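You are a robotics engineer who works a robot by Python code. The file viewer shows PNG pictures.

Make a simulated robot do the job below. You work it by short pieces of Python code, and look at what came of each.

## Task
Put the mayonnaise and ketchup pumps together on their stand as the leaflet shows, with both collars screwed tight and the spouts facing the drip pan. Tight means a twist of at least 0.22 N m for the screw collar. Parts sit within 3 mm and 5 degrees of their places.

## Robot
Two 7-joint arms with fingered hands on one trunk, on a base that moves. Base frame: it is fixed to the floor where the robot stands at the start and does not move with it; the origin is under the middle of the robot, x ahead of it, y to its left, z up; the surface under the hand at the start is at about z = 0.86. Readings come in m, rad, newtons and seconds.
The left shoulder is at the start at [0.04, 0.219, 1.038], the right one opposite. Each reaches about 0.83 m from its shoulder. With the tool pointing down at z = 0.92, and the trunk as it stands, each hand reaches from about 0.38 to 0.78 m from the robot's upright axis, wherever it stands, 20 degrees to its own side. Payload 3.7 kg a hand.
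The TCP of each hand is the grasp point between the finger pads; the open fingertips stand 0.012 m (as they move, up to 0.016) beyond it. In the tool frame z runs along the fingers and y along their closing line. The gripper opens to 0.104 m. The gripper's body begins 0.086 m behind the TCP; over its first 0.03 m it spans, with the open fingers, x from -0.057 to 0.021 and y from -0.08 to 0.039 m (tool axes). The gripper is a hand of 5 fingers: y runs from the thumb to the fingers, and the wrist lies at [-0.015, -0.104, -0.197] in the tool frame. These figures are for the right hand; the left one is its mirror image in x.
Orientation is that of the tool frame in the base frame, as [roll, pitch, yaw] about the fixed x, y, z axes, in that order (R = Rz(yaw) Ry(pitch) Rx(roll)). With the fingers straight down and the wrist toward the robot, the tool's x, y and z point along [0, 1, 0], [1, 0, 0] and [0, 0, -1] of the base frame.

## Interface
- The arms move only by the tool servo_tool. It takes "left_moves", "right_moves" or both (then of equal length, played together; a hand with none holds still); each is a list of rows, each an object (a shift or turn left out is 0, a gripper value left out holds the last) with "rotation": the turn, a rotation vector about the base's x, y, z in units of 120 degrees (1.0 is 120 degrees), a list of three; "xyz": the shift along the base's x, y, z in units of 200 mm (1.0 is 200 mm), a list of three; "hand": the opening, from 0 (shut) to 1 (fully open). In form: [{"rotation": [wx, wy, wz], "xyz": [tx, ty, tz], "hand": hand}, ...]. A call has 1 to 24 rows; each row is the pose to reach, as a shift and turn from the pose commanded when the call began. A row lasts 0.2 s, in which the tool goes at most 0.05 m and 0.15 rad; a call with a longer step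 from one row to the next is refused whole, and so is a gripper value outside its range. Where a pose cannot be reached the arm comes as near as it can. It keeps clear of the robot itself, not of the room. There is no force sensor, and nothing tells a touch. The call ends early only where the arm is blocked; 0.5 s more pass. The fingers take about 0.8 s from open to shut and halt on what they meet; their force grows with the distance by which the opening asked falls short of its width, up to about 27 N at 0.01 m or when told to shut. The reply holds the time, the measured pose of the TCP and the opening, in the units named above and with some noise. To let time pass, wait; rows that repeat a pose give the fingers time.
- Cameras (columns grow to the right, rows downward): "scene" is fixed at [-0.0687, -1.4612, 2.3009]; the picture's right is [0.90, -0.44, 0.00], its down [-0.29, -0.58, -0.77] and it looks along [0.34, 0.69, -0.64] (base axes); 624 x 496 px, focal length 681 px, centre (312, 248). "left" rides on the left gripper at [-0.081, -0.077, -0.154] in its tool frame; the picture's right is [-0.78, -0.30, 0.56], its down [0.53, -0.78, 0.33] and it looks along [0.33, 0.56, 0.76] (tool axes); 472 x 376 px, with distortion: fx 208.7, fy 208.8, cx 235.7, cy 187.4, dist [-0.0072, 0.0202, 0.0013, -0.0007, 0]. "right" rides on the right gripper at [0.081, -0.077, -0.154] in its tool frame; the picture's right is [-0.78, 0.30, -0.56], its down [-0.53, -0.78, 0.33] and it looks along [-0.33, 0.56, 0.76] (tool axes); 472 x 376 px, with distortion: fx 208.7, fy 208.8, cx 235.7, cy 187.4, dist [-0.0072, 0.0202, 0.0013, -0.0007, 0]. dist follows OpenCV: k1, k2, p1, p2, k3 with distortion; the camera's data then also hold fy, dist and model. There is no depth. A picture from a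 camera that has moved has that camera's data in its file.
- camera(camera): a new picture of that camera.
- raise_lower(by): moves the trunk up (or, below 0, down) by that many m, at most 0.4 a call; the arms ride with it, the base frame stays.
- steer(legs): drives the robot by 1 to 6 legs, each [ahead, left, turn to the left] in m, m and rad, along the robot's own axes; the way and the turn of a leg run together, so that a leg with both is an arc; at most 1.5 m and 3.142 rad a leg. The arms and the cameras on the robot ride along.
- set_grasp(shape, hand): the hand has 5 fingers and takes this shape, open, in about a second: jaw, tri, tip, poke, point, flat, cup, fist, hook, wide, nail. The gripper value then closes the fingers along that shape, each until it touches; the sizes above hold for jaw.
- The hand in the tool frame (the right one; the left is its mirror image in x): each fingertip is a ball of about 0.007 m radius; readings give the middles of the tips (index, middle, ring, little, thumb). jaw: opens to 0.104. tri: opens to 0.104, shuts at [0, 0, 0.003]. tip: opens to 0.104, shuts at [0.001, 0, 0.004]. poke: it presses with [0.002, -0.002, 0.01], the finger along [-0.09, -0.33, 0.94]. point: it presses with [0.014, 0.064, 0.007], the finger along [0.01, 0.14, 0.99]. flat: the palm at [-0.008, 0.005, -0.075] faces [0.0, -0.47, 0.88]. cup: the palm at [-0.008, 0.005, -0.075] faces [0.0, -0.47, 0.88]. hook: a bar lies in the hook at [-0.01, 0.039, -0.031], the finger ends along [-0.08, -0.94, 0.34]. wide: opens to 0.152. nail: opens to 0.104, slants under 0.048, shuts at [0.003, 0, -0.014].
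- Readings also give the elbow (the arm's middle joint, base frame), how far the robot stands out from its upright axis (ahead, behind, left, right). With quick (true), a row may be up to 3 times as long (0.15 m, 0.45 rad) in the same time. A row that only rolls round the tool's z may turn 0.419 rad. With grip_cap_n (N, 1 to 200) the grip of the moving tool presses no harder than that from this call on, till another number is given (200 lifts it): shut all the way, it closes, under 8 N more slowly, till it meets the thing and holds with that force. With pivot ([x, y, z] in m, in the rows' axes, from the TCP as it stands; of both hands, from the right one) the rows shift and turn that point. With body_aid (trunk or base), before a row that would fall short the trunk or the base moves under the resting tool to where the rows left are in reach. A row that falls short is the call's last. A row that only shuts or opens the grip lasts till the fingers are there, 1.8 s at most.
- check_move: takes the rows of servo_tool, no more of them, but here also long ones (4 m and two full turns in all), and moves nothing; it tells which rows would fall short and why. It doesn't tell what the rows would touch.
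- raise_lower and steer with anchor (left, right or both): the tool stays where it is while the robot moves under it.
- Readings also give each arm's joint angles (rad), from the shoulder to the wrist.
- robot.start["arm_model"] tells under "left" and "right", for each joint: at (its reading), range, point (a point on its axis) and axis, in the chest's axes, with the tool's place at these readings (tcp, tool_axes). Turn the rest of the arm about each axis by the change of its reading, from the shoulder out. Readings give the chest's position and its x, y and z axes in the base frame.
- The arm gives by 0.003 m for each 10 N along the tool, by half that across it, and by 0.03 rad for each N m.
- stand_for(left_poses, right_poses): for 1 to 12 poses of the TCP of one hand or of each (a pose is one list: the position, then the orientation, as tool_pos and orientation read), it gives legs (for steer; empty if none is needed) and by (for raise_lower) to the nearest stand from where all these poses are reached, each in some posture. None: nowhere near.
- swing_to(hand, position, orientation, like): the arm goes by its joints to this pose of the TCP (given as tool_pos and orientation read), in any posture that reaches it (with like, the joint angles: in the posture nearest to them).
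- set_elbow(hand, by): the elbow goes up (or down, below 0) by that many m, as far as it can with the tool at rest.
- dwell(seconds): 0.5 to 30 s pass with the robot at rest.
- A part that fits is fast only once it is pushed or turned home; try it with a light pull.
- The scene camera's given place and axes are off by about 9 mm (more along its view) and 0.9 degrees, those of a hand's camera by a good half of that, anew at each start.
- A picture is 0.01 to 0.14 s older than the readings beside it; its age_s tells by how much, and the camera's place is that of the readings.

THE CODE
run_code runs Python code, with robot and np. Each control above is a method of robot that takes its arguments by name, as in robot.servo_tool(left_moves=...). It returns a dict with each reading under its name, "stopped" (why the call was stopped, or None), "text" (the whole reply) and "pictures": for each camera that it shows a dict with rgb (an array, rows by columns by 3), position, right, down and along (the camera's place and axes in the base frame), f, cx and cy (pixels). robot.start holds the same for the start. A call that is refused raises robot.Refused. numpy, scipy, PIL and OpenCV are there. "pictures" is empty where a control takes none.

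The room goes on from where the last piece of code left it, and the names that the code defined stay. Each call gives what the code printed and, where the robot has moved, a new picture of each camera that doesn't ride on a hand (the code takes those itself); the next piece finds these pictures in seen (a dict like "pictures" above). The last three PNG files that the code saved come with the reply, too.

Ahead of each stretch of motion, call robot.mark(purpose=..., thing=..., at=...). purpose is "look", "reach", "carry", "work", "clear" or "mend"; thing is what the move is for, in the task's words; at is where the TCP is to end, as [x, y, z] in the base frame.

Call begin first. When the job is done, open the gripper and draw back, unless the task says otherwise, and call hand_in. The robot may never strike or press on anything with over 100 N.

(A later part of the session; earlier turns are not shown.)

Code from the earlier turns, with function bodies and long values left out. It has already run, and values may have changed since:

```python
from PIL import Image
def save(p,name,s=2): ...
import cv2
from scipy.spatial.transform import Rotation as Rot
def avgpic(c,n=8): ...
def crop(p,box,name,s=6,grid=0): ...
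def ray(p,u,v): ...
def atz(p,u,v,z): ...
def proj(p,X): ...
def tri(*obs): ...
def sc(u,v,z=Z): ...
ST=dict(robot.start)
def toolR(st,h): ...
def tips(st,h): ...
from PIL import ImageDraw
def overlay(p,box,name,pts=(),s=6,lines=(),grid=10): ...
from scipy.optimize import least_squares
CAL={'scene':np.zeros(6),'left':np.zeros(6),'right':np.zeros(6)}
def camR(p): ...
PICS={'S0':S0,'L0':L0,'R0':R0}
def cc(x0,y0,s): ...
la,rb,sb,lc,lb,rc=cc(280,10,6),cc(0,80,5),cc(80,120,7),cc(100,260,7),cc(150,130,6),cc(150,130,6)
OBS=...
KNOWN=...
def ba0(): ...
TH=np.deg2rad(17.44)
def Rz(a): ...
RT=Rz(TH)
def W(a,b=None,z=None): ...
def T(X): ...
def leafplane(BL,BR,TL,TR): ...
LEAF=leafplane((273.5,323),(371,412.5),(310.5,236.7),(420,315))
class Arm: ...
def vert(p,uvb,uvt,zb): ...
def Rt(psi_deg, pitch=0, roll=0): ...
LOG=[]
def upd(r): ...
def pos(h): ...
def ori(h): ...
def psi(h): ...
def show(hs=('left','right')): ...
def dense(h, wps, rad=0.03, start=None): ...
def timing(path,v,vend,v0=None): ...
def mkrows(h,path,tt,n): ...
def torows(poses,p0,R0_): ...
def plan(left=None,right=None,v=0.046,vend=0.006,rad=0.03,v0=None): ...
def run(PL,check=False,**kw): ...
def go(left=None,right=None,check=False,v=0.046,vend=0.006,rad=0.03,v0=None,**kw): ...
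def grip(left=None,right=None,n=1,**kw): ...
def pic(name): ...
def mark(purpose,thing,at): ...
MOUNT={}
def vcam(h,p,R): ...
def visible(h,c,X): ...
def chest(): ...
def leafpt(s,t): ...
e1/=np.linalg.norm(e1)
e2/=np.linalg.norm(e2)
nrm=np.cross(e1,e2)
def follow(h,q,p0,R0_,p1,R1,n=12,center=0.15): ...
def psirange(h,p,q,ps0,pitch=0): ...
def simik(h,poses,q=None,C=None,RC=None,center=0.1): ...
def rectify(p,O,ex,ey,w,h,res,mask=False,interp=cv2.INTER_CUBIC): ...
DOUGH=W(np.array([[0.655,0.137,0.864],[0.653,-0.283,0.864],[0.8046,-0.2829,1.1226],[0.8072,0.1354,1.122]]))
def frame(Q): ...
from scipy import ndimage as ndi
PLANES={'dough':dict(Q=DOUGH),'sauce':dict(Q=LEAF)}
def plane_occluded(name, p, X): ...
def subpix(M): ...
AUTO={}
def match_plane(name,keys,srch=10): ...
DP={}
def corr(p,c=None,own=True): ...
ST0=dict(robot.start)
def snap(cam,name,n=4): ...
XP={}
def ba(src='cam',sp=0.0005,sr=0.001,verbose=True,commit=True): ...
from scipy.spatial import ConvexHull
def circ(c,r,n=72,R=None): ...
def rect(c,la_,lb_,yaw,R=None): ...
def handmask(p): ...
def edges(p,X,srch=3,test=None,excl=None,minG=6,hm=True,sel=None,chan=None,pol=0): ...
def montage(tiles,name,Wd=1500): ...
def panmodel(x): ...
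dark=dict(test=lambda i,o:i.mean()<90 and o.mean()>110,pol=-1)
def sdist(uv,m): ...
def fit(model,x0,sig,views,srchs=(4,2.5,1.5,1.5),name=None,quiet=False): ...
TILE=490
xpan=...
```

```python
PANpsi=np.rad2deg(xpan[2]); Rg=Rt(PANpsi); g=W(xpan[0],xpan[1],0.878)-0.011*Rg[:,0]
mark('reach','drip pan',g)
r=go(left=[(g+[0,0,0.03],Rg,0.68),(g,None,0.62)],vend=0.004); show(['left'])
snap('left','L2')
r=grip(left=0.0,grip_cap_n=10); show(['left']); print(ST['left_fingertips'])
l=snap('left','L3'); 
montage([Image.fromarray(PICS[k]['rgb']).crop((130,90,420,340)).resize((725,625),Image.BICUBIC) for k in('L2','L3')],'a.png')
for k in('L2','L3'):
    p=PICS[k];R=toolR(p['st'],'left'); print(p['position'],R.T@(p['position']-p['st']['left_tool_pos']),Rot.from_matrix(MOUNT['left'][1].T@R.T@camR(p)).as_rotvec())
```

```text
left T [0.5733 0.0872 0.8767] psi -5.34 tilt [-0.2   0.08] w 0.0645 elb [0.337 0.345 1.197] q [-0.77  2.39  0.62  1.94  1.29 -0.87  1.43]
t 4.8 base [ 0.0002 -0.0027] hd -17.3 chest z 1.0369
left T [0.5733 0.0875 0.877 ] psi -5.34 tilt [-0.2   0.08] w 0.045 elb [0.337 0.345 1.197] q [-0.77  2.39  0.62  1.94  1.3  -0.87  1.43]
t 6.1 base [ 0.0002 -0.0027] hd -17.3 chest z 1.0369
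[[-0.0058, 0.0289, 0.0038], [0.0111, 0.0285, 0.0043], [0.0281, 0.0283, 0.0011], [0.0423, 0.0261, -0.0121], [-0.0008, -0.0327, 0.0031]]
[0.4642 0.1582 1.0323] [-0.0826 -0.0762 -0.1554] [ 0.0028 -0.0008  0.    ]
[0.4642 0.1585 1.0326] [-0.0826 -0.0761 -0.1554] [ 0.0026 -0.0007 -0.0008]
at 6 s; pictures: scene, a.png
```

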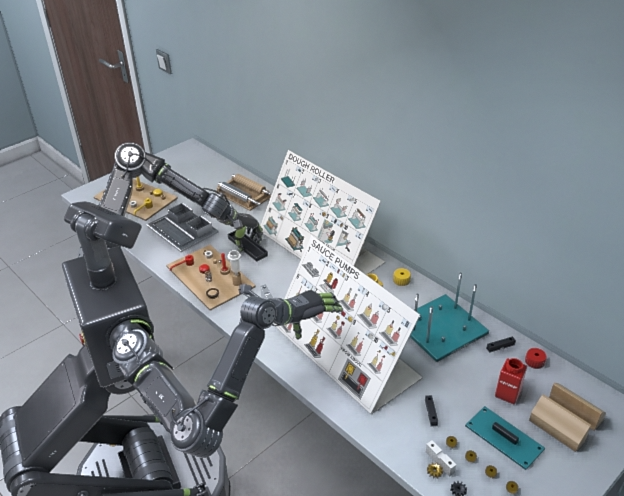

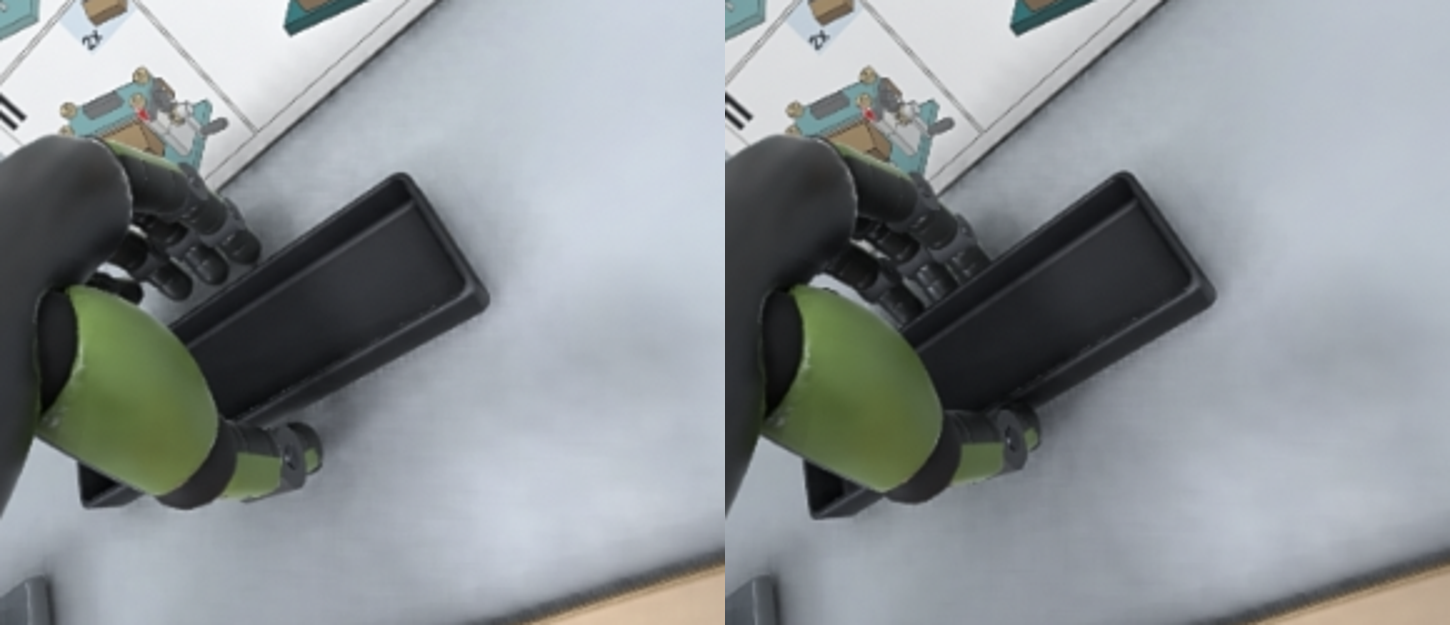

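```python
tgt=W(0.4335+0.002,0.335-0.011,0.915)
mark('carry','drip pan',tgt-[0,0,0.031])
p0=pos('left')
r=go(left=[(p0+[0,0,0.055],None),(tgt+[0,0,0.025],Rt(0)),(tgt,None)],rad=0.03); show(['left'])
l=snap('left','L4'); save(l,'a.png',3); snap('scene','S4')
for k in('L4',):
    p=PICS[k];R=toolR(p['st'],'left'); print(p['position'],R.T@(p['position']-p['st']['left_tool_pos']),Rot.from_matrix(MOUNT['left'][1].T@R.T@camR(p)).as_rotvec())
```

```text
left T [0.4346 0.3231 0.9167] psi -0.30 tilt [ 0.15 -0.17] w 0.0428 elb [0.169 0.481 0.915] q [-0.29  1.11  0.94  2.33  1.18 -1.8   0.59]
t 9.2 base [ 0.0002 -0.0027] hd -17.3 chest z 1.0383
[0.2688 0.3369 1.0706] [-0.0831 -0.0764 -0.1538] [ 0.003  -0.0033 -0.0024]
at 9 s; pictures: scene, a.png
```

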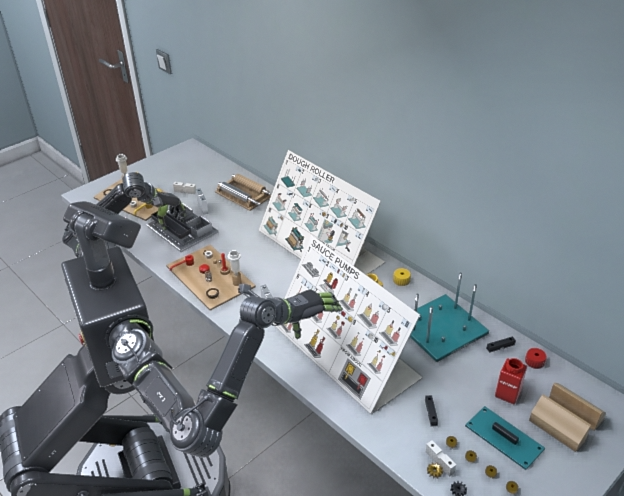

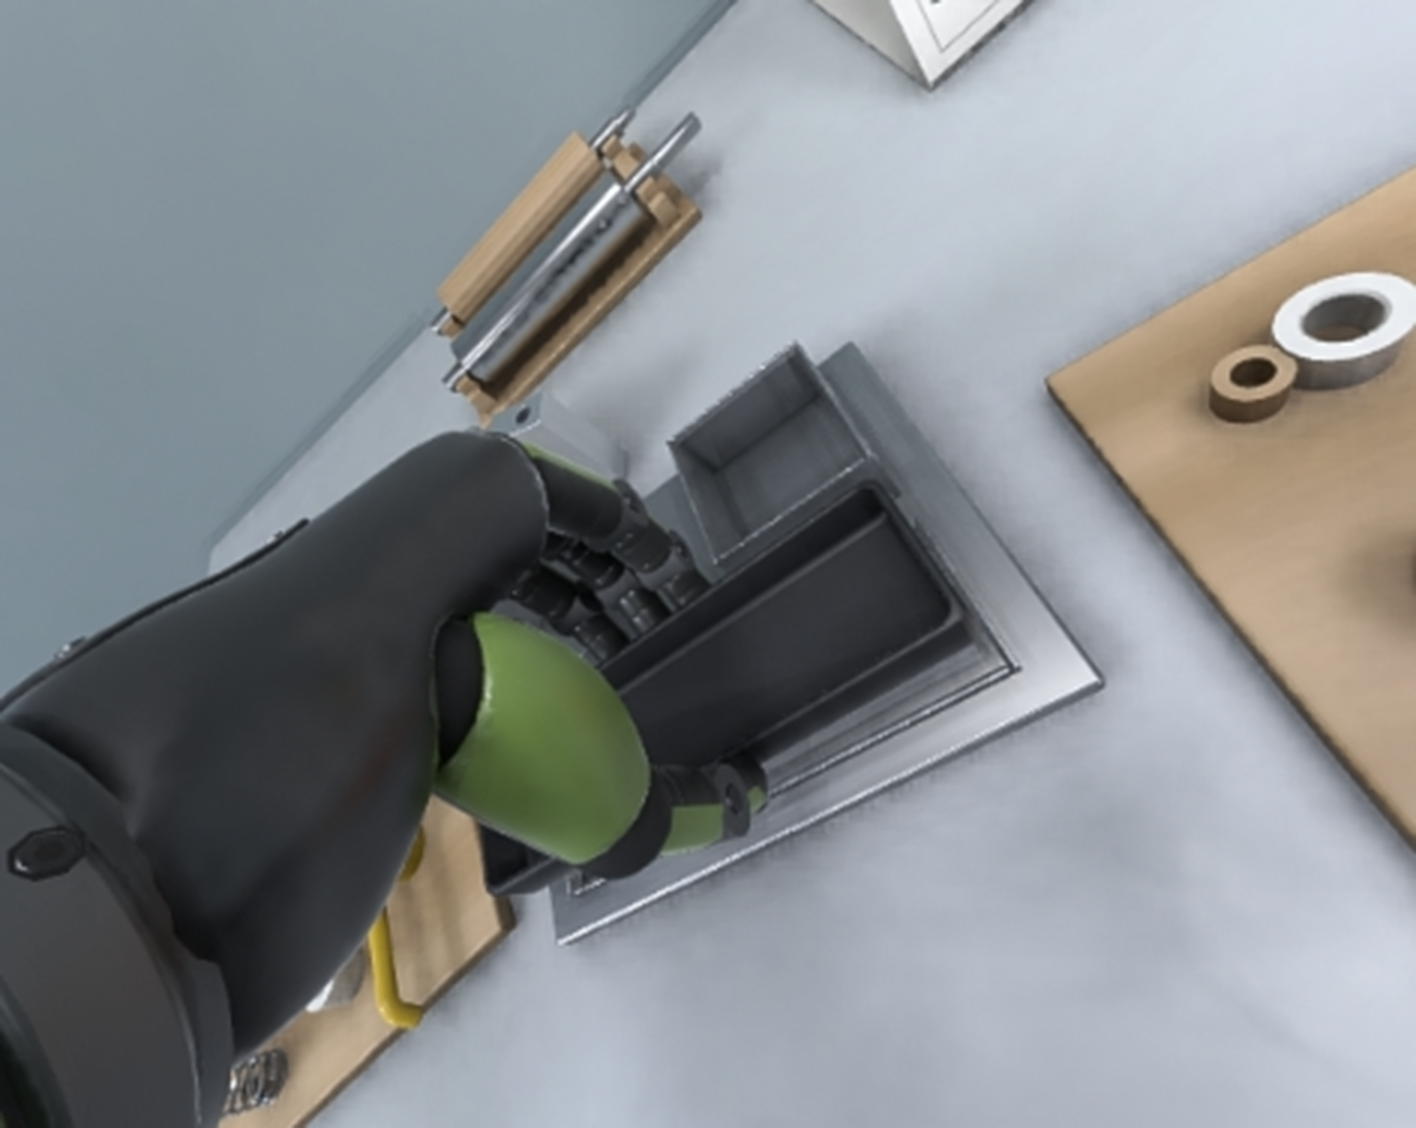

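```python
def gam(p,g=0.6):
    q=dict(p); q['rgb']=(255*(p['rgb']/255.)**g).astype(np.uint8); return q
crop(gam(pic('L4')),(210,100,380,270),'a.png',8,10)
crop(gam(pic('L4')),(140,230,280,330),'b.png',9,10)
crop(gam(pic('L3')),(150,140,340,310),'c.png',7,10)
print(ST['left_fingertips'])
```

```text
[[-0.0058, 0.0283, 0.0039], [0.0114, 0.028, 0.0034], [0.0278, 0.0272, 0.0001], [0.0434, 0.025, -0.0121], [-0.0011, -0.0318, 0.0037]]
at 9 s; pictures: a.png, b.png, c.png
```

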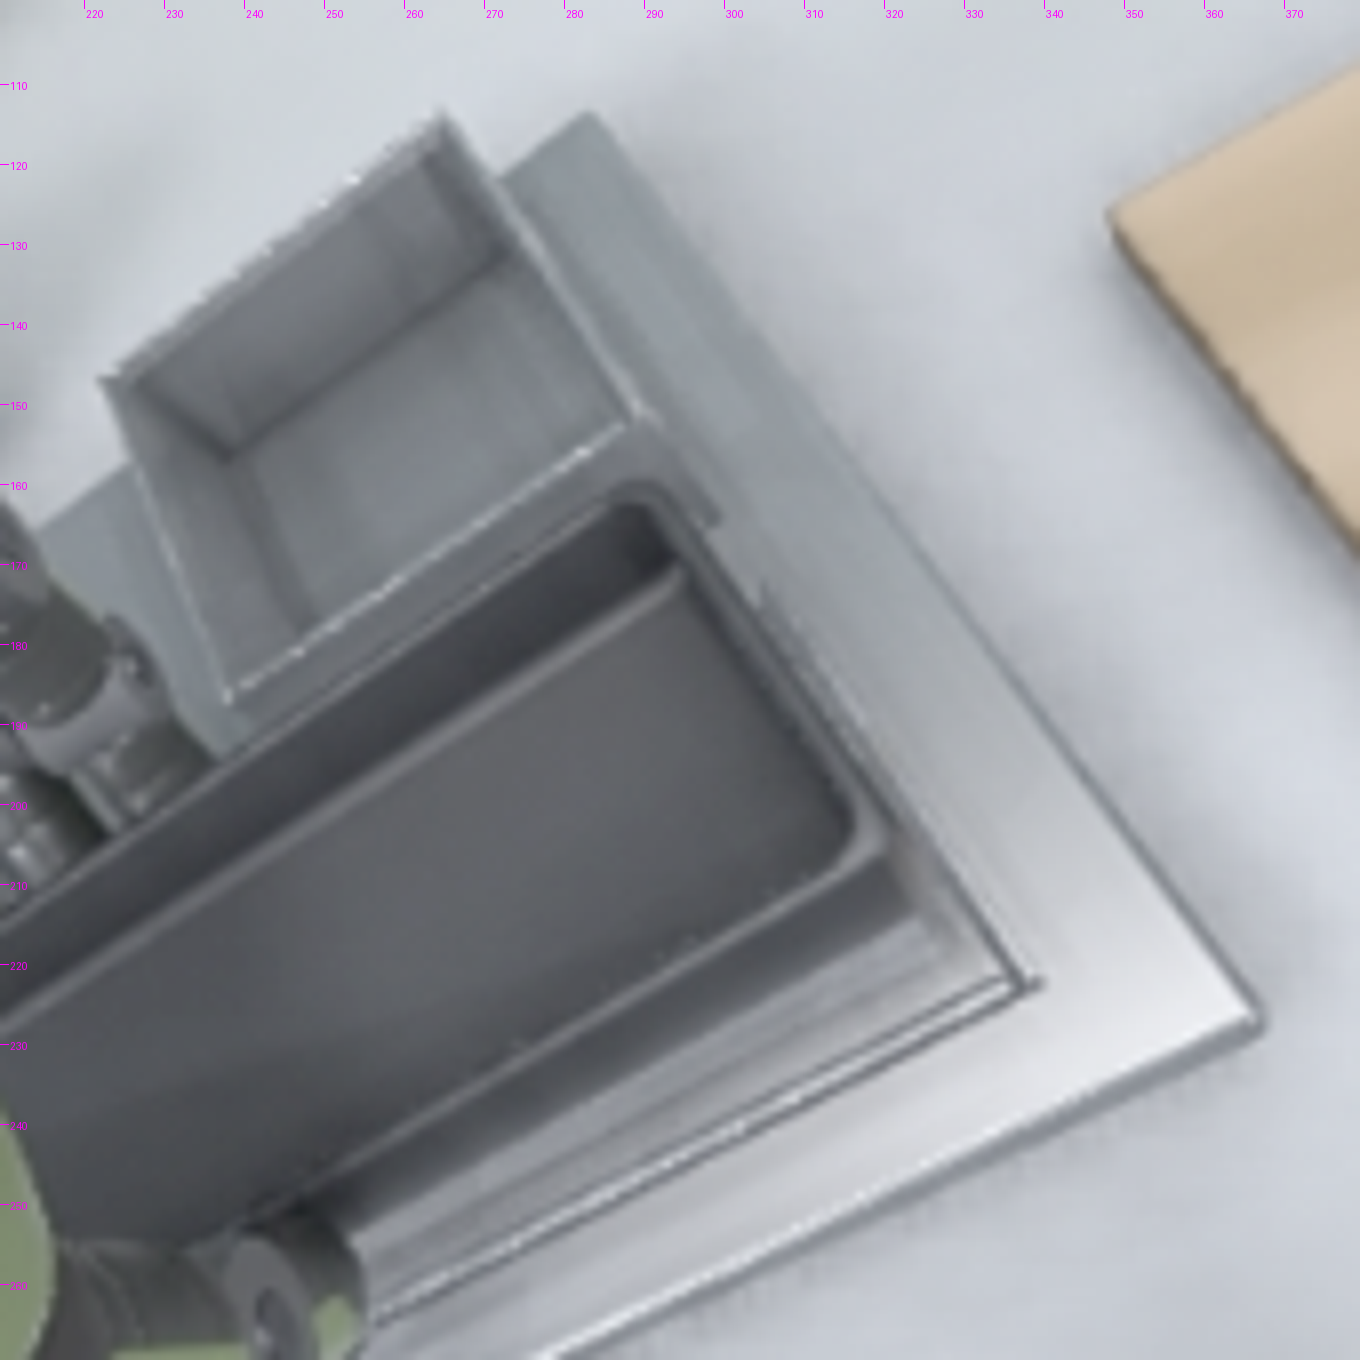

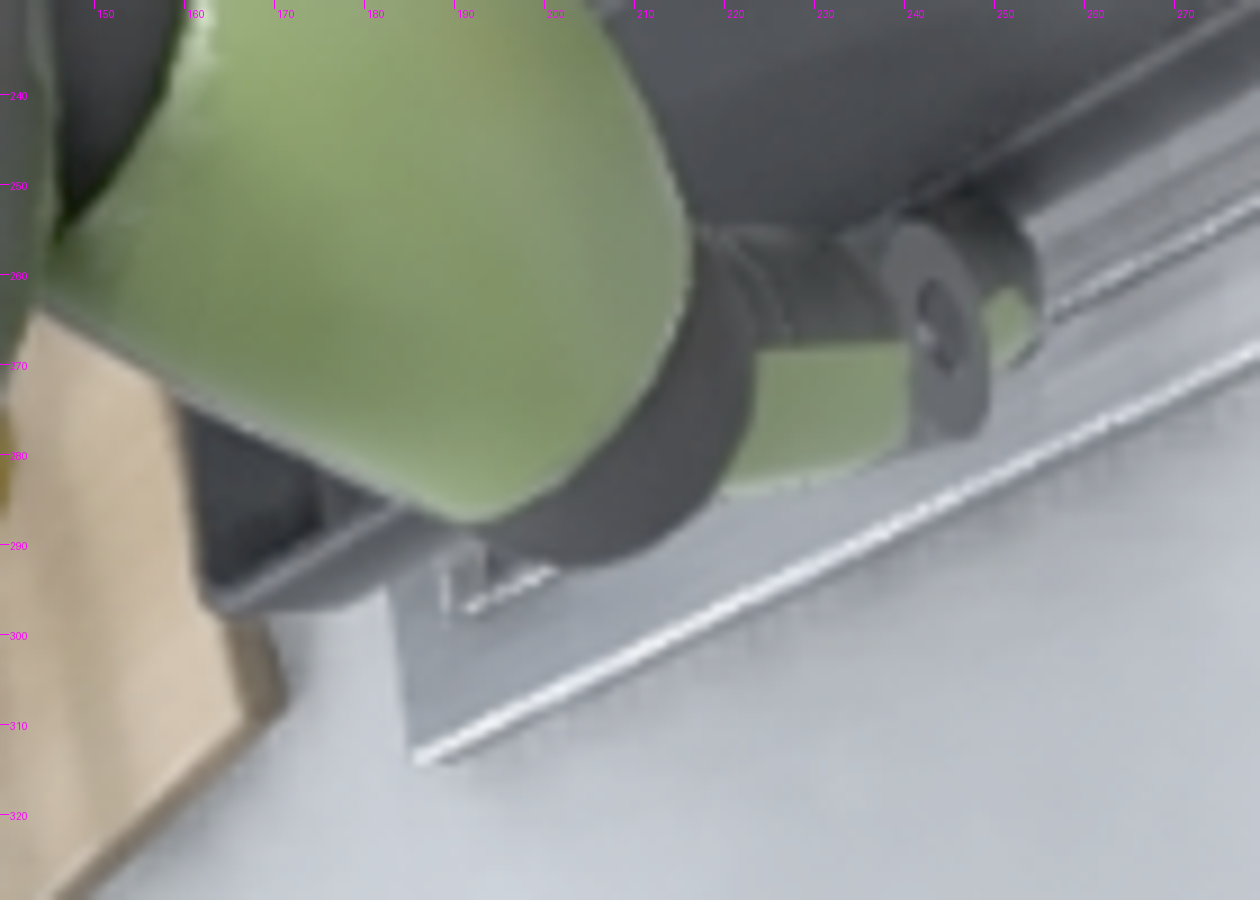

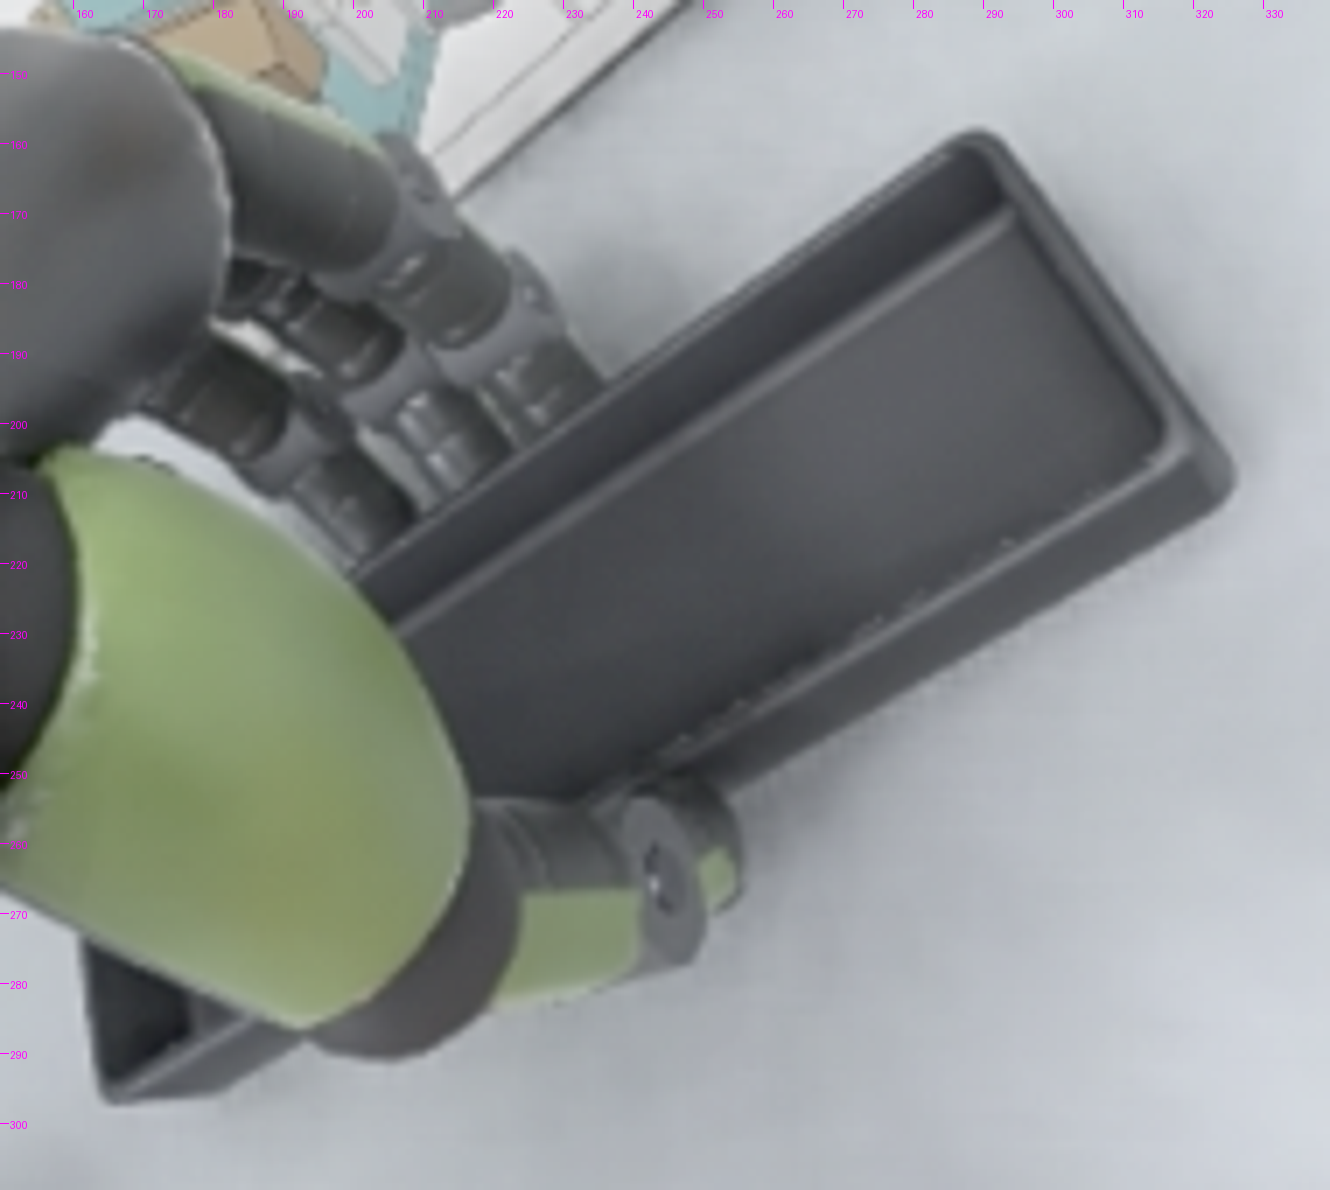

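```python
a4,b4,a0=cc(210,100,8),cc(140,230,9),cc(225,160,10); f3=cc(0,0,3)
OBS['standFR']['L0']=a0(1322,588);OBS['standFR']['L4']=a4(1258,1016)
OBS['standFL']['L0']=a0(536,1362);OBS['standFL']['L4']=b4(414,762)
OBS['standBR']={'L0':a0(705,113),'L4':a4(590,110),'L1':f3(577,933)}
OBS['pkR_BR']={'L0':a0(645,152),'L4':a4(443,107),'L1':f3(485,999)}
OBS['pkR_BL']={'L0':a0(446,366),'L4':a4(98,378),'L1':f3(386,1071)}
OBS['pkR_FL']={'L0':a0(654,548),'L4':a4(227,703)}
OBS['pkR_FR']={'L0':a0(868,322),'L4':a4(650,411)}
OBS['recFR']={'L0':a0(1194,604),'L4':a4(1027,990)}
OBS['recFL']={'L0':a0(535,1268),'L4':b4(447,620)}
OBS['rboardBL']={'L0':a0(1083,146),'L4':a4(1108,213),'L1':f3(697,1086)}
OBS['rring']['L4']=f3(1345,314.5); OBS['rpeg2']={'L0':la(494,964),'L4':f3(1253,372)}
OBS['rball']['L1']=f3(1021,1103)
for k in('panBL','panBR','panFR'): OBS.pop(k,None)
match_plane('dough',['L0','L1','L2','R0','R1','S1']); ba('cam'); ba('read')
for n,X in XP.items(): print(n,T(X),[ (k,np.round(proj(pic(k),X)-uv,1).tolist()) for k,uv in OBS[n].items()])
```

```text
dough Counter({'R0': 83, 'S1': 71, 'L0': 42, 'L1': 30, 'L2': 16})
cam obs rms 0.44 pose chi2 15.6 n 36 cost 142.8
scene [ 0.0218 -0.0104  0.012   0.0039 -0.0024  0.0029] +- [0.0022 0.0019 0.0022 0.0042 0.0044 0.0039]
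left [ 0.0013  0.0039 -0.0004  0.0028  0.002   0.0039] +- [0.0022 0.0021 0.0018 0.0009 0.0009 0.0012]
right [ 0.0017  0.0027  0.0088  0.0016 -0.0022 -0.0055] +- [0.003  0.0023 0.0023 0.0012 0.0012 0.0012]
   L0 [0.1 0.3 0.7 0.1 0.1 0. ]
   L1 [ 0.6  1.  -0.5  0.8 -0.9  0.5]
   L2 [-0.  -1.   0.  -0.7  0.3 -0.5]
   L4 [-0.6 -0.2 -0.2 -0.2  0.5  0.1]
   R0 [ 0.1  0.3 -0.3  0.1  0.   0.1]
   R1 [-0.1 -0.3  0.4 -0.1 -0.1 -0.2]
read obs rms 0.45 pose chi2 8.5 n 36 cost 136.2
scene [ 0.0219 -0.012   0.0144  0.0075 -0.0017  0.    ] +- [0.0021 0.0019 0.0022 0.0042 0.0044 0.0039]
left [0.0005 0.0008 0.0017 0.0033 0.0024 0.0028] +- [0.0022 0.0021 0.0018 0.0009 0.0009 0.0012]
right [ 0.0021 -0.0001  0.0098  0.0022 -0.0015 -0.0054] +- [0.003  0.0023 0.0023 0.0012 0.0012 0.0012]
   L0 [0.2 0.4 0.3 0.  0.  0.1]
   L1 [-0.4 -0.4 -0.3 -0.4  0.1  0.6]
   L2 [ 0.6 -0.2  0.2  0.1 -0.4 -0.7]
   L4 [-0.4  0.2 -0.3  0.3  0.3  0. ]
   R0 [ 0.4  0.4 -0.1  0.1 -0.2  0.1]
   R1 [-0.4 -0.4  0.3 -0.1  0.2 -0.2]
Traceback (most recent call last):
  File "code21", line 17, in <module>
    for n,X in XP.items(): print(n,T(X),[ (k,np.round(proj(pic(k),X)-uv,1).tolist()) for k,uv in OBS[n].items()])
                                                                                                 ~~~^^^
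KeyError: 'panBL'
at 9 s; pictures: none, as the robot has not moved
```

```python
for k in('panBL','panBR','panFR'): XP.pop(k,None)
for n,X in XP.items(): print(n,T(X),[ (k,np.round(proj(pic(k),X)-uv,1).tolist()) for k,uv in OBS[n].items()])
def rrect(la_,lb_,r,n=5):
    o=[]
    for i,(sx,sy) in enumerate([(1,1),(-1,1),(-1,-1),(1,-1)]):
        t=np.linspace(i*np.pi/2,(i+1)*np.pi/2,n); o.append(np.stack([sx*(la_/2-r)+r*np.cos(t),sy*(lb_/2-r)+r*np.sin(t),0*t],1))
    o=np.concatenate(o); o2=np.roll(o,-1,0); return np.concatenate([o,(o+o2)/2])
def place(P_,c,rv): return np.array(c)+P_@(RT@Rot.from_rotvec(rv).as_matrix()).T
def panm2(x):
    a,b,yaw,wa,wb,z0,hh,rr=x; Q=rrect(wa,wb,rr); return {'s':place(np.r_[Q,Q+[0,0,hh]],W(a,b,z0),[0,0,yaw])}
xp2=fit(panm2,[0.5735,0.098,-0.097,0.05,0.17,0.8637,0.0145,0.003],[.01,.01,.1,.01,.01,.003,.01,.002],[(pic(k),'s',dark) for k in['L0','L1','L2','R0','S1']])
Qp=rrect(xp2[3],xp2[4],xp2[7]); Qp=np.r_[Qp,Qp+[0,0,xp2[6]]]
def panm3(x): return {'s':place(Qp,W(x[:3]),x[3:6])}
d2_=dict(test=lambda i,o:i.mean()<o.mean()-8,pol=-1,minG=3)
x3=fit(panm3,[xp2[0]-0.001,xp2[1],xp2[5],0,0,xp2[2]+0.02],[.003,.003,.0003,.003,.003,.05],[(pic('L3'),'s',d2_)])
c3,c4=pic('L3'),pic('L4'); D=camR(c4)@camR(c3).T
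cen=c4['position']+D@(W(x3[:3])-c3['position']); rv=Rot.from_matrix(RT.T@D@RT@Rot.from_rotvec(x3[3:]).as_matrix()).as_rotvec(); print(T(cen),rv)
TILE=900
x4=fit(panm3,np.r_[T(cen),rv],[.003,.003,.001,.02,.02,.05],[(gam(c4),'s',d2_)],srchs=(2.5,1.5,1.5),name='a.png'); TILE=490
```

```text
rball [0.4515 0.0845 0.876 ] [('L0', [-0.4, -0.1]), ('R0', [0.0, 0.2]), ('L1', [0.1, 0.0])]
rpeg [0.4386 0.0995 0.8814] [('L0', [0.1, 0.1]), ('R0', [-0.0, -0.1])]
rpiston [0.4334 0.0398 0.9444] [('L0', [0.1, 0.1]), ('R0', [-0.0, -0.1])]
rknob [0.39   0.0933 0.8811] [('L0', [-0.1, 0.2]), ('R0', [0.2, 0.2]), ('S0', [-0.3, -0.5])]
g1 [0.6603 0.049  0.8699] [('L0', [0.2, 0.1]), ('R0', [0.1, -0.2])]
g2 [ 0.7053 -0.0342  0.9428] [('L0', [-0.0, -0.0]), ('R0', [-0.0, 0.0])]
dBL [0.6584 0.1379 0.8642] [('L0', [0.0, 0.0]), ('R0', [0.0, -0.0])]
rboardFL [0.3185 0.2046 0.867 ] [('L0', [0.0, 0.0]), ('S0', [0.0, -0.0])]
standFR [0.3954 0.2311 0.8689] [('L0', [0.3, -0.1]), ('S0', [-0.1, 0.1]), ('L4', [-0.1, -0.0])]
standFL [0.3953 0.437  0.8703] [('L0', [-0.3, -0.1]), ('S0', [0.3, -0.4]), ('L4', [0.2, 0.2])]
rring [0.4435 0.1399 0.8843] [('L0', [0.0, -0.1]), ('S0', [0.0, -0.1]), ('L4', [0.0, 0.0])]
rspout [0.3792 0.1537 0.8998] [('L0', [0.0, 0.0]), ('S0', [0.1, -0.0])]
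ycyl [0.4901 0.7254 0.9863] [('L0', [0.1, -0.2]), ('S0', [-0.7, -0.4])]
yring [0.4257 0.5721 0.8812] [('L0', [0.0, 0.0]), ('S0', [0.0, -0.0])]
yball [0.4314 0.636  0.8745] [('L0', [-0.0, 0.1]), ('S0', [0.2, 0.0])]
standBR [0.554  0.2303 0.8679] [('L0', [0.2, -0.1]), ('L4', [0.2, 0.2]), ('L1', [-2.4, -0.2])]
pkR_BR [0.5407 0.2476 0.9001] [('L0', [-0.1, -0.5]), ('L4', [-0.6, -0.1]), ('L1', [0.9, 0.3])]
pkR_BL [0.5395 0.3097 0.9011] [('L0', [0.0, -0.0]), ('L4', [-0.1, -0.0]), ('L1', [0.1, 0.0])]
pkR_FL [0.4739 0.3078 0.9048] [('L0', [0.1, 1.0]), ('L4', [0.0, -0.3])]
pkR_FR [0.4786 0.2467 0.8982] [('L0', [0.0, -0.1]), ('L4', [-0.0, 0.0])]
recFR [0.4078 0.248  0.8693] [('L0', [0.2, 0.3]), ('L4', [-0.1, -0.2])]
recFL [0.4073 0.4242 0.8745] [('L0', [-0.6, -0.7]), ('L4', [0.2, 0.4])]
rboardBL [0.4861 0.1896 0.8672] [('L0', [-0.2, -0.7]), ('L4', [0.1, 0.2]), ('L1', [-0.0, 0.0])]
rpeg2 [0.444  0.1588 0.8815] [('L0', [0.0, -0.0]), ('L4', [-0.0, -0.0])]
fit [ 0.5741  0.0977 -0.0971  0.0501  0.1698  0.8629  0.0149  0.0052] 
 +- [0.0001 0.0001 0.001  0.0002 0.0002 0.0004 0.0004 0.0004]
   [('L0', 's', 212, 0.07), ('L1', 's', 227, 0.14), ('L2', 's', 95, 0.2), ('R0', 's', 326, 0.1), ('S1', 's', 100, 0.16)]
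fit [ 0.574   0.0968  0.863  -0.004  -0.0015 -0.0648] 
 +- [0.0001 0.0001 0.0001 0.002  0.0029 0.0013]
   [('L3', 's', 265, 0.09)]
[0.4341 0.3327 0.9013] [-0.0068 -0.0097  0.0256]
fit [ 0.4335  0.3335  0.9018  0.0045 -0.0112  0.0206] 
 +- [0.0002 0.0001 0.0003 0.006  0.0154 0.0022]
   [('L4', 's', 200, 0.08)]
at 9 s; pictures: a.png
```

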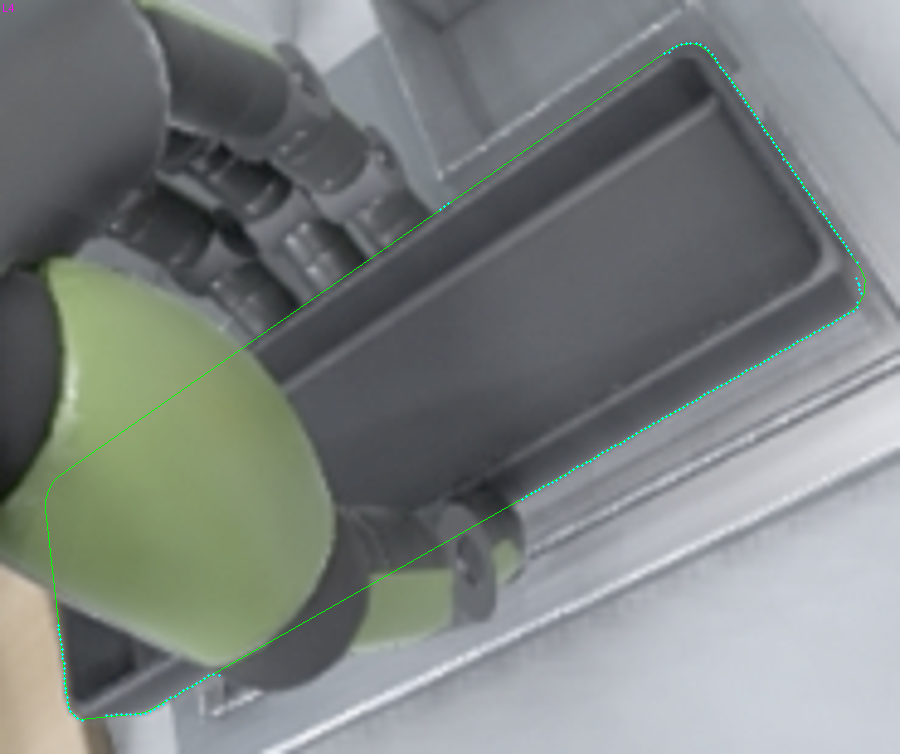

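```python
def top(p,a0_,a1_,b0_,b1_,z,res=0.00025,grid=0.01,g=0.7,lines=()):
    im=Image.fromarray(rectify(gam(p,g),W(a1_,b1_,z),W(0,-1,0),W(-1,0,0),b1_-b0_,a1_-a0_,res)); d=ImageDraw.Draw(im)
    for b in np.arange(np.ceil(b0_/grid)*grid,b1_,grid): x=(b1_-b)/res; d.line([(x,0),(x,8)],fill=(255,0,255)); d.text((x+2,8),'%d'%round(b*1000),fill=(255,0,255))
    for a in np.arange(np.ceil(a0_/grid)*grid,a1_,grid): y=(a1_-a)/res; d.line([(0,y),(8,y)],fill=(255,0,255)); d.text((10,y-5),'%d'%round(a*1000),fill=(255,0,255))
    for Ls in lines:
        Ls=T(Ls); d.line([((b1_-q[1])/res,(a1_-q[0])/res) for q in np.r_[Ls,Ls[:1]]],fill=(0,255,0))
    d.text((im.width-80,im.height-14),'%s z%.3f'%(p['name'],z),fill=(255,0,0))
    return im
ln=[rect(W(0.4355,0.334,0),0.050,0.170,TH)]
montage([top(pic(k),0.39,0.49,0.225,0.445,z,0.0002,lines=ln) for k,z in(('L0',0.873),('L4',0.873),('L0',0.869))],'a.png')
```

```text
at 9 s; pictures: a.png
```

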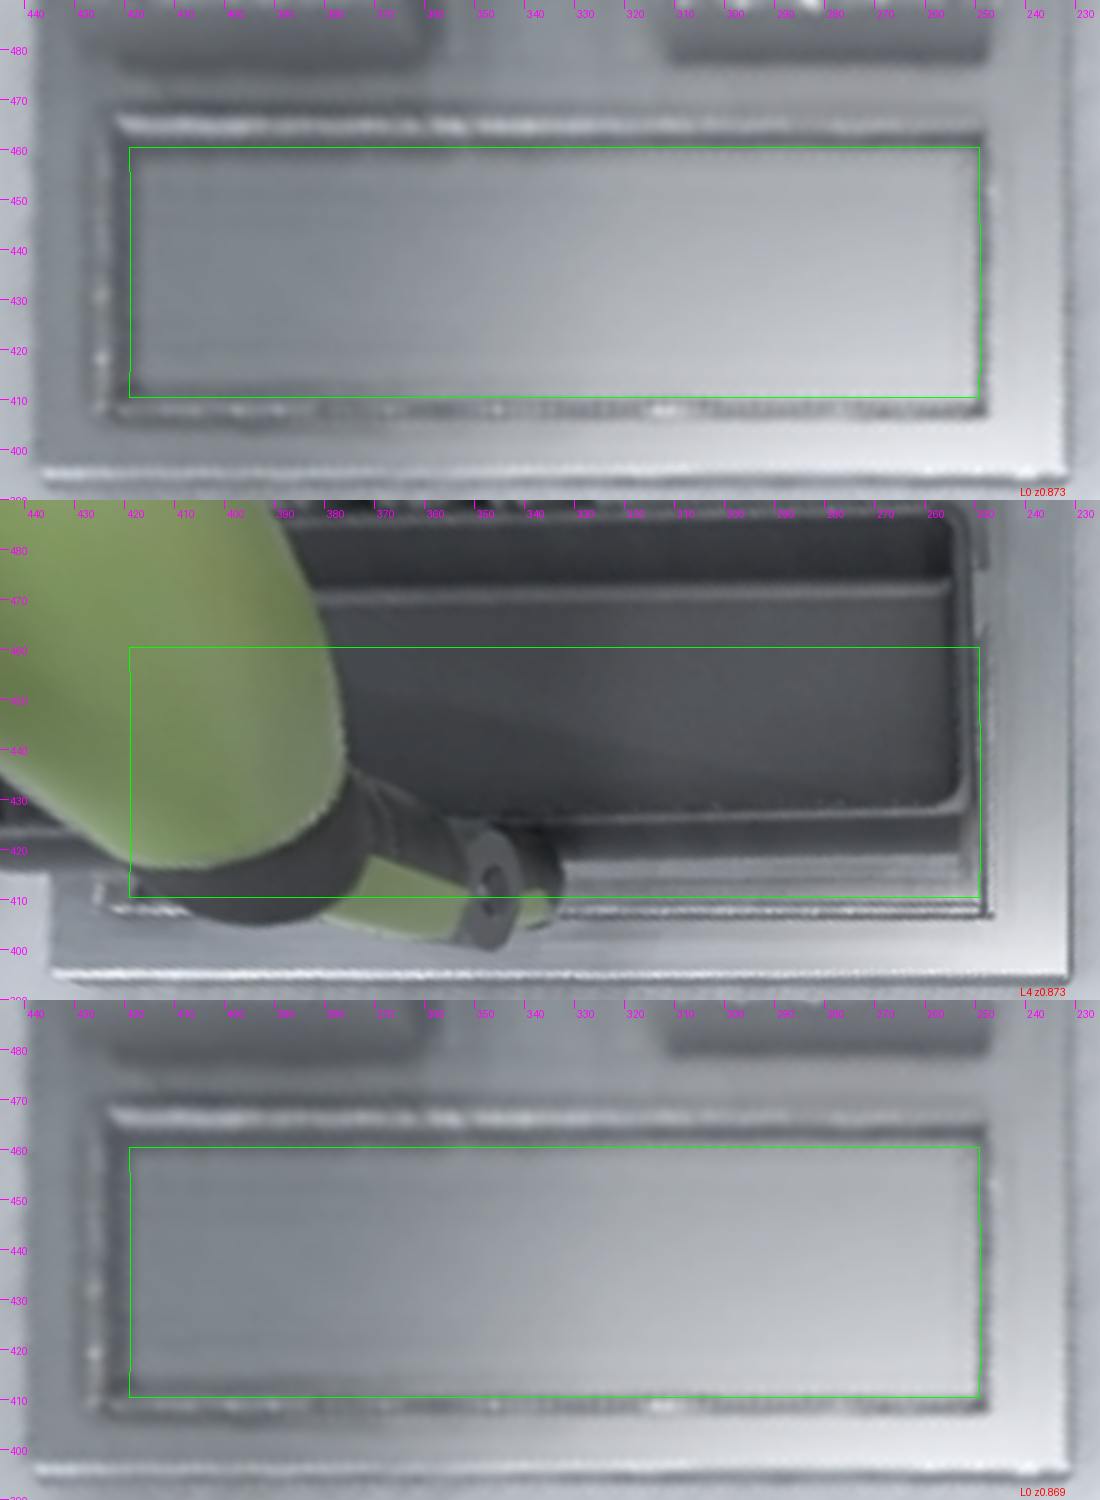

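```python
def objgoal(h,obj,tgt,dR=np.eye(3)): return np.array(tgt)+dR@(pos(h)-obj), dR@ori(h)
pg,Rg=objgoal('left',W(x4[:3]),W(0.4362,0.3346,0.8698),Rz(-0.0206))
mark('carry','drip pan',pg)
r=go(left=[(pg+[0,0,0.015],Rg),(pg,None)],v=0.012,vend=0.003,rad=0.005); show(['left']); print(T(pg))
l=snap('left','L5'); print(ST['left_fingertips'])
crop(gam(l),(140,120,370,320),'a.png',6)
x5=fit(panm3,[0.4362,0.3346,0.870,0,0,0],[.003,.003,.001,.02,.02,.05],[(gam(l),'s',d2_)],srchs=(2.5,1.5,1.5))
```

```text
left T [0.4365 0.325  0.8878] psi -1.04 tilt [ 0.78 -0.19] w 0.0432 elb [0.154 0.475 0.894] q [-0.33  1.03  0.9   2.34  1.1  -1.74  0.53]
t 10.2 base [ 0.0002 -0.0027] hd -17.3 chest z 1.0385
[0.4371 0.3242 0.8847]
[[-0.0059, 0.0267, 0.0038], [0.0113, 0.0274, 0.0042], [0.0269, 0.0274, -0.0003], [0.0434, 0.025, -0.0121], [-0.0006, -0.033, 0.0025]]
fit [0.4378 0.3335 0.8686 0.0174 0.0229 0.0063] 
 +- [0.0003 0.0001 0.0004 0.0075 0.0167 0.0029]
   [('L5', 's', 209, 0.09)]
at 10 s; pictures: scene, a.png
```

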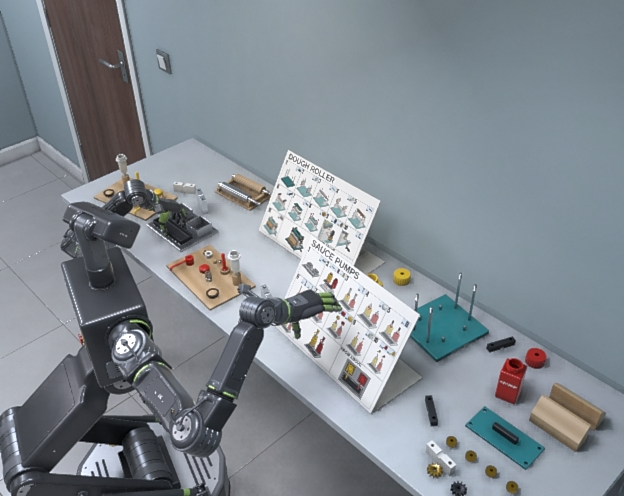

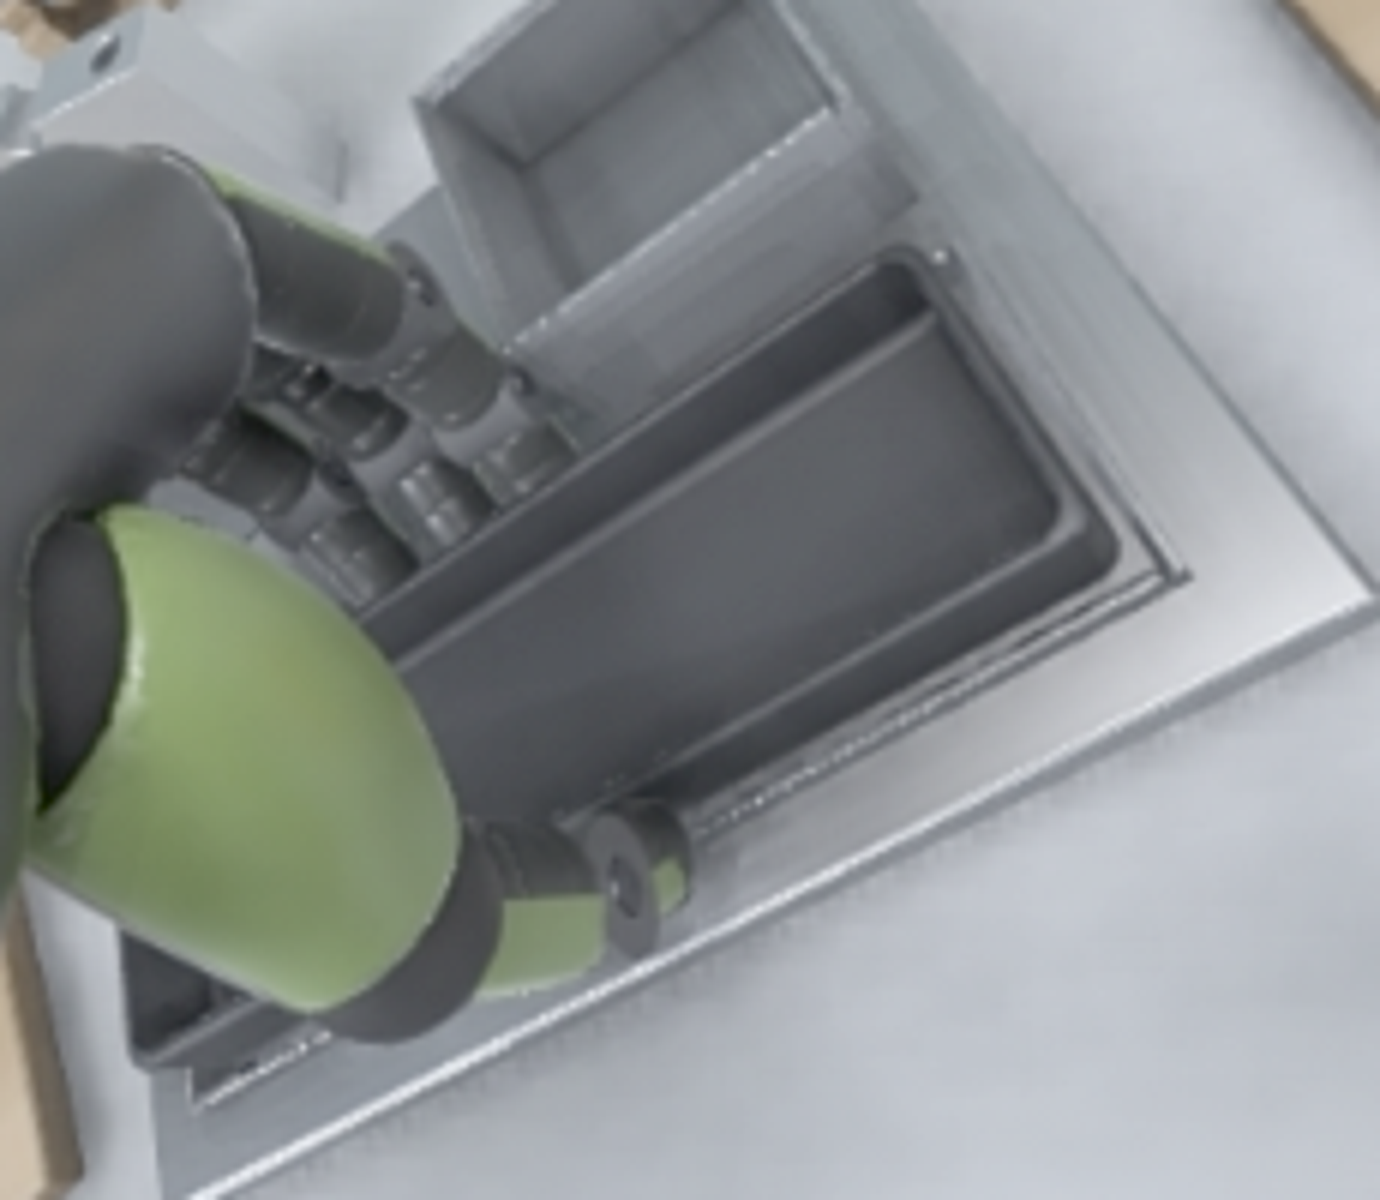

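```python
def mnt(k):
    p=PICS[k];h=p['cam'];R=toolR(p['st'],h); print(k,T(p['position']),R.T@(p['position']-p['st'][h+'_tool_pos']),Rot.from_matrix(MOUNT[h][1].T@R.T@camR(p)).as_rotvec())
mnt('L4');mnt('L5')
print(LOG[-1])
l=pic('L5')
for n in['standFR','standFL','standBR','pkR_BR','pkR_BL','pkR_FR','rboardBL','rring','rpeg2']: print(n,proj(l,XP[n]))
overlay(gam(l),(130,60,472,350),'a.png',[XP[n] for n in['standFR','standFL','standBR','pkR_BR','pkR_BL','pkR_FR','rboardBL','rring','rpeg2']],4)
ln=[rect(W(0.4362,0.3346,0),0.050,0.170,TH)]
montage([top(l,0.39,0.49,0.225,0.445,z,0.0002,lines=ln) for z in(0.873,0.8845)],'b.png')
```

```text
L4 [0.3574 0.2409 1.0706] [-0.0831 -0.0764 -0.1538] [ 0.003  -0.0033 -0.0024]
L5 [0.3588 0.245  1.0411] [-0.0819 -0.0741 -0.1541] [-0.0019 -0.0017 -0.0013]
{'stopped': None, 'text': "time: 10.2\nleft_tool_pos: [0.319, 0.4409, 0.8878]\nleft_orientation: [3.128, 0.003, 1.857]\nleft_width: 0.0432\nleft_shape: jaw\nleft_fingertips: [[-0.0059, 0.0267, 0.0038], [0.0113, 0.0274, 0.0042], [0.0269, 0.0274, -0.0003], [0.0434, 0.025, -0.0121], [-0.0006, -0.033, 0.0025]]\nleft_joint angles: [-0.328, 1.033, 0.901, 2.342, 1.103, -1.735, 0.527]\nleft_elbow: [0.0044, 0.4997, 0.8941]\nright_tool_pos: [0.4652, -0.3563, 1.0871]\nright_orientation: [2.739, -0.003, 1.772]\nright_width: 0.1036\nright_shape: jaw\nright_fingertips: [[0.0066, 0.0585, 0.0031], [-0.0115, 0.0596, 0.004], [-0.0287, 0.0591, -0.0004], [-0.0432, 0.0572, -0.018], [-0.0002, -0.0589, 0.0014]]\nright_joint angles: [1.974, 1.449, -1.326, 1.965, -1.632, 1.161, -2.756]\nright_elbow: [0.0923, -0.5334, 1.0653]\nleft joints allow a turn about the tool's z of: [3.665, -2.618]\ntrunk travel left (down, up): [-0.275, 0.196]\nrobot x, y, heading: [0.001, -0.0025, 0.002]\nstands out: [0.535, 0.41,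 0.57, 0.597]\nchest position: [-0.0006, -0.0001, 1.0385]\nchest axes: [[1.0, 0.0003, 0.0015], [-0.0003, 1.0, 0.0004], [-0.0015, -0.0004, 1.0]]", 'time': 10.2, 'left_tool_pos': [0.319, 0.4409, 0.8878], 'left_orientation': [3.128, 0.003, 1.857], 'left_width': 0.0432, 'left_shape': 'jaw', 'left_fingertips': [[-0.0059, 0.0267, 0.0038], [0.0113, 0.0274, 0.0042], [0.0269, 0.0274, -0.0003], [0.0434, 0.025, -0.0121], [-0.0006, -0.033, 0.0025]], 'left_joint angles': [-0.328, 1.033, 0.901, 2.342, 1.103, -1.735, 0.527], 'left_elbow': [0.0044, 0.4997, 0.8941], 'right_tool_pos': [0.4652, -0.3563, 1.0871], 'right_orientation': [2.739, -0.003, 1.772], 'right_width': 0.1036, 'right_shape': 'jaw', 'right_fingertips': [[0.0066, 0.0585, 0.0031], [-0.0115, 0.0596, 0.004], [-0.0287, 0.0591, -0.0004], [-0.0432, 0.0572, -0.018], [-0.0002, -0.0589, 0.0014]], 'right_joint angles': [1.974, 1.449, -1.326, 1.965, -1.632, 1.161, -2.756], 'right_elbow': [0.0923, -0.5334, 1.0653], "left joints allow a turn about the tool's z of": [3.665, -2.618], 'trunk travel left (down, up)': [-0.275, 0.196], 'robot x, y, heading': [0.001, -0.0025, 0.002], 'stands out': [0.535, 0.41, 0.57, 0.597], 'chest position': [-0.0006, -0.0001, 1.0385], 'chest axes': [[1.0, 0.0003, 0.0015], [-0.0003, 1.0, 0.0004], [-0.0015, -0.0004, 1.0]]}
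standFR [370.7398 219.0377]
standFL [167.369  322.7026]
standBR [276.0609  98.6677]
pkR_BR [253.8995  95.9013]
pkR_BL [207.8025 135.1648]
pkR_FR [282.4515 135.0456]
rboardBL [347.388  107.7565]
rring [467.7597  70.8886]
rpeg2 [429.2251  96.7152]
at 10 s; pictures: a.png, b.png
```

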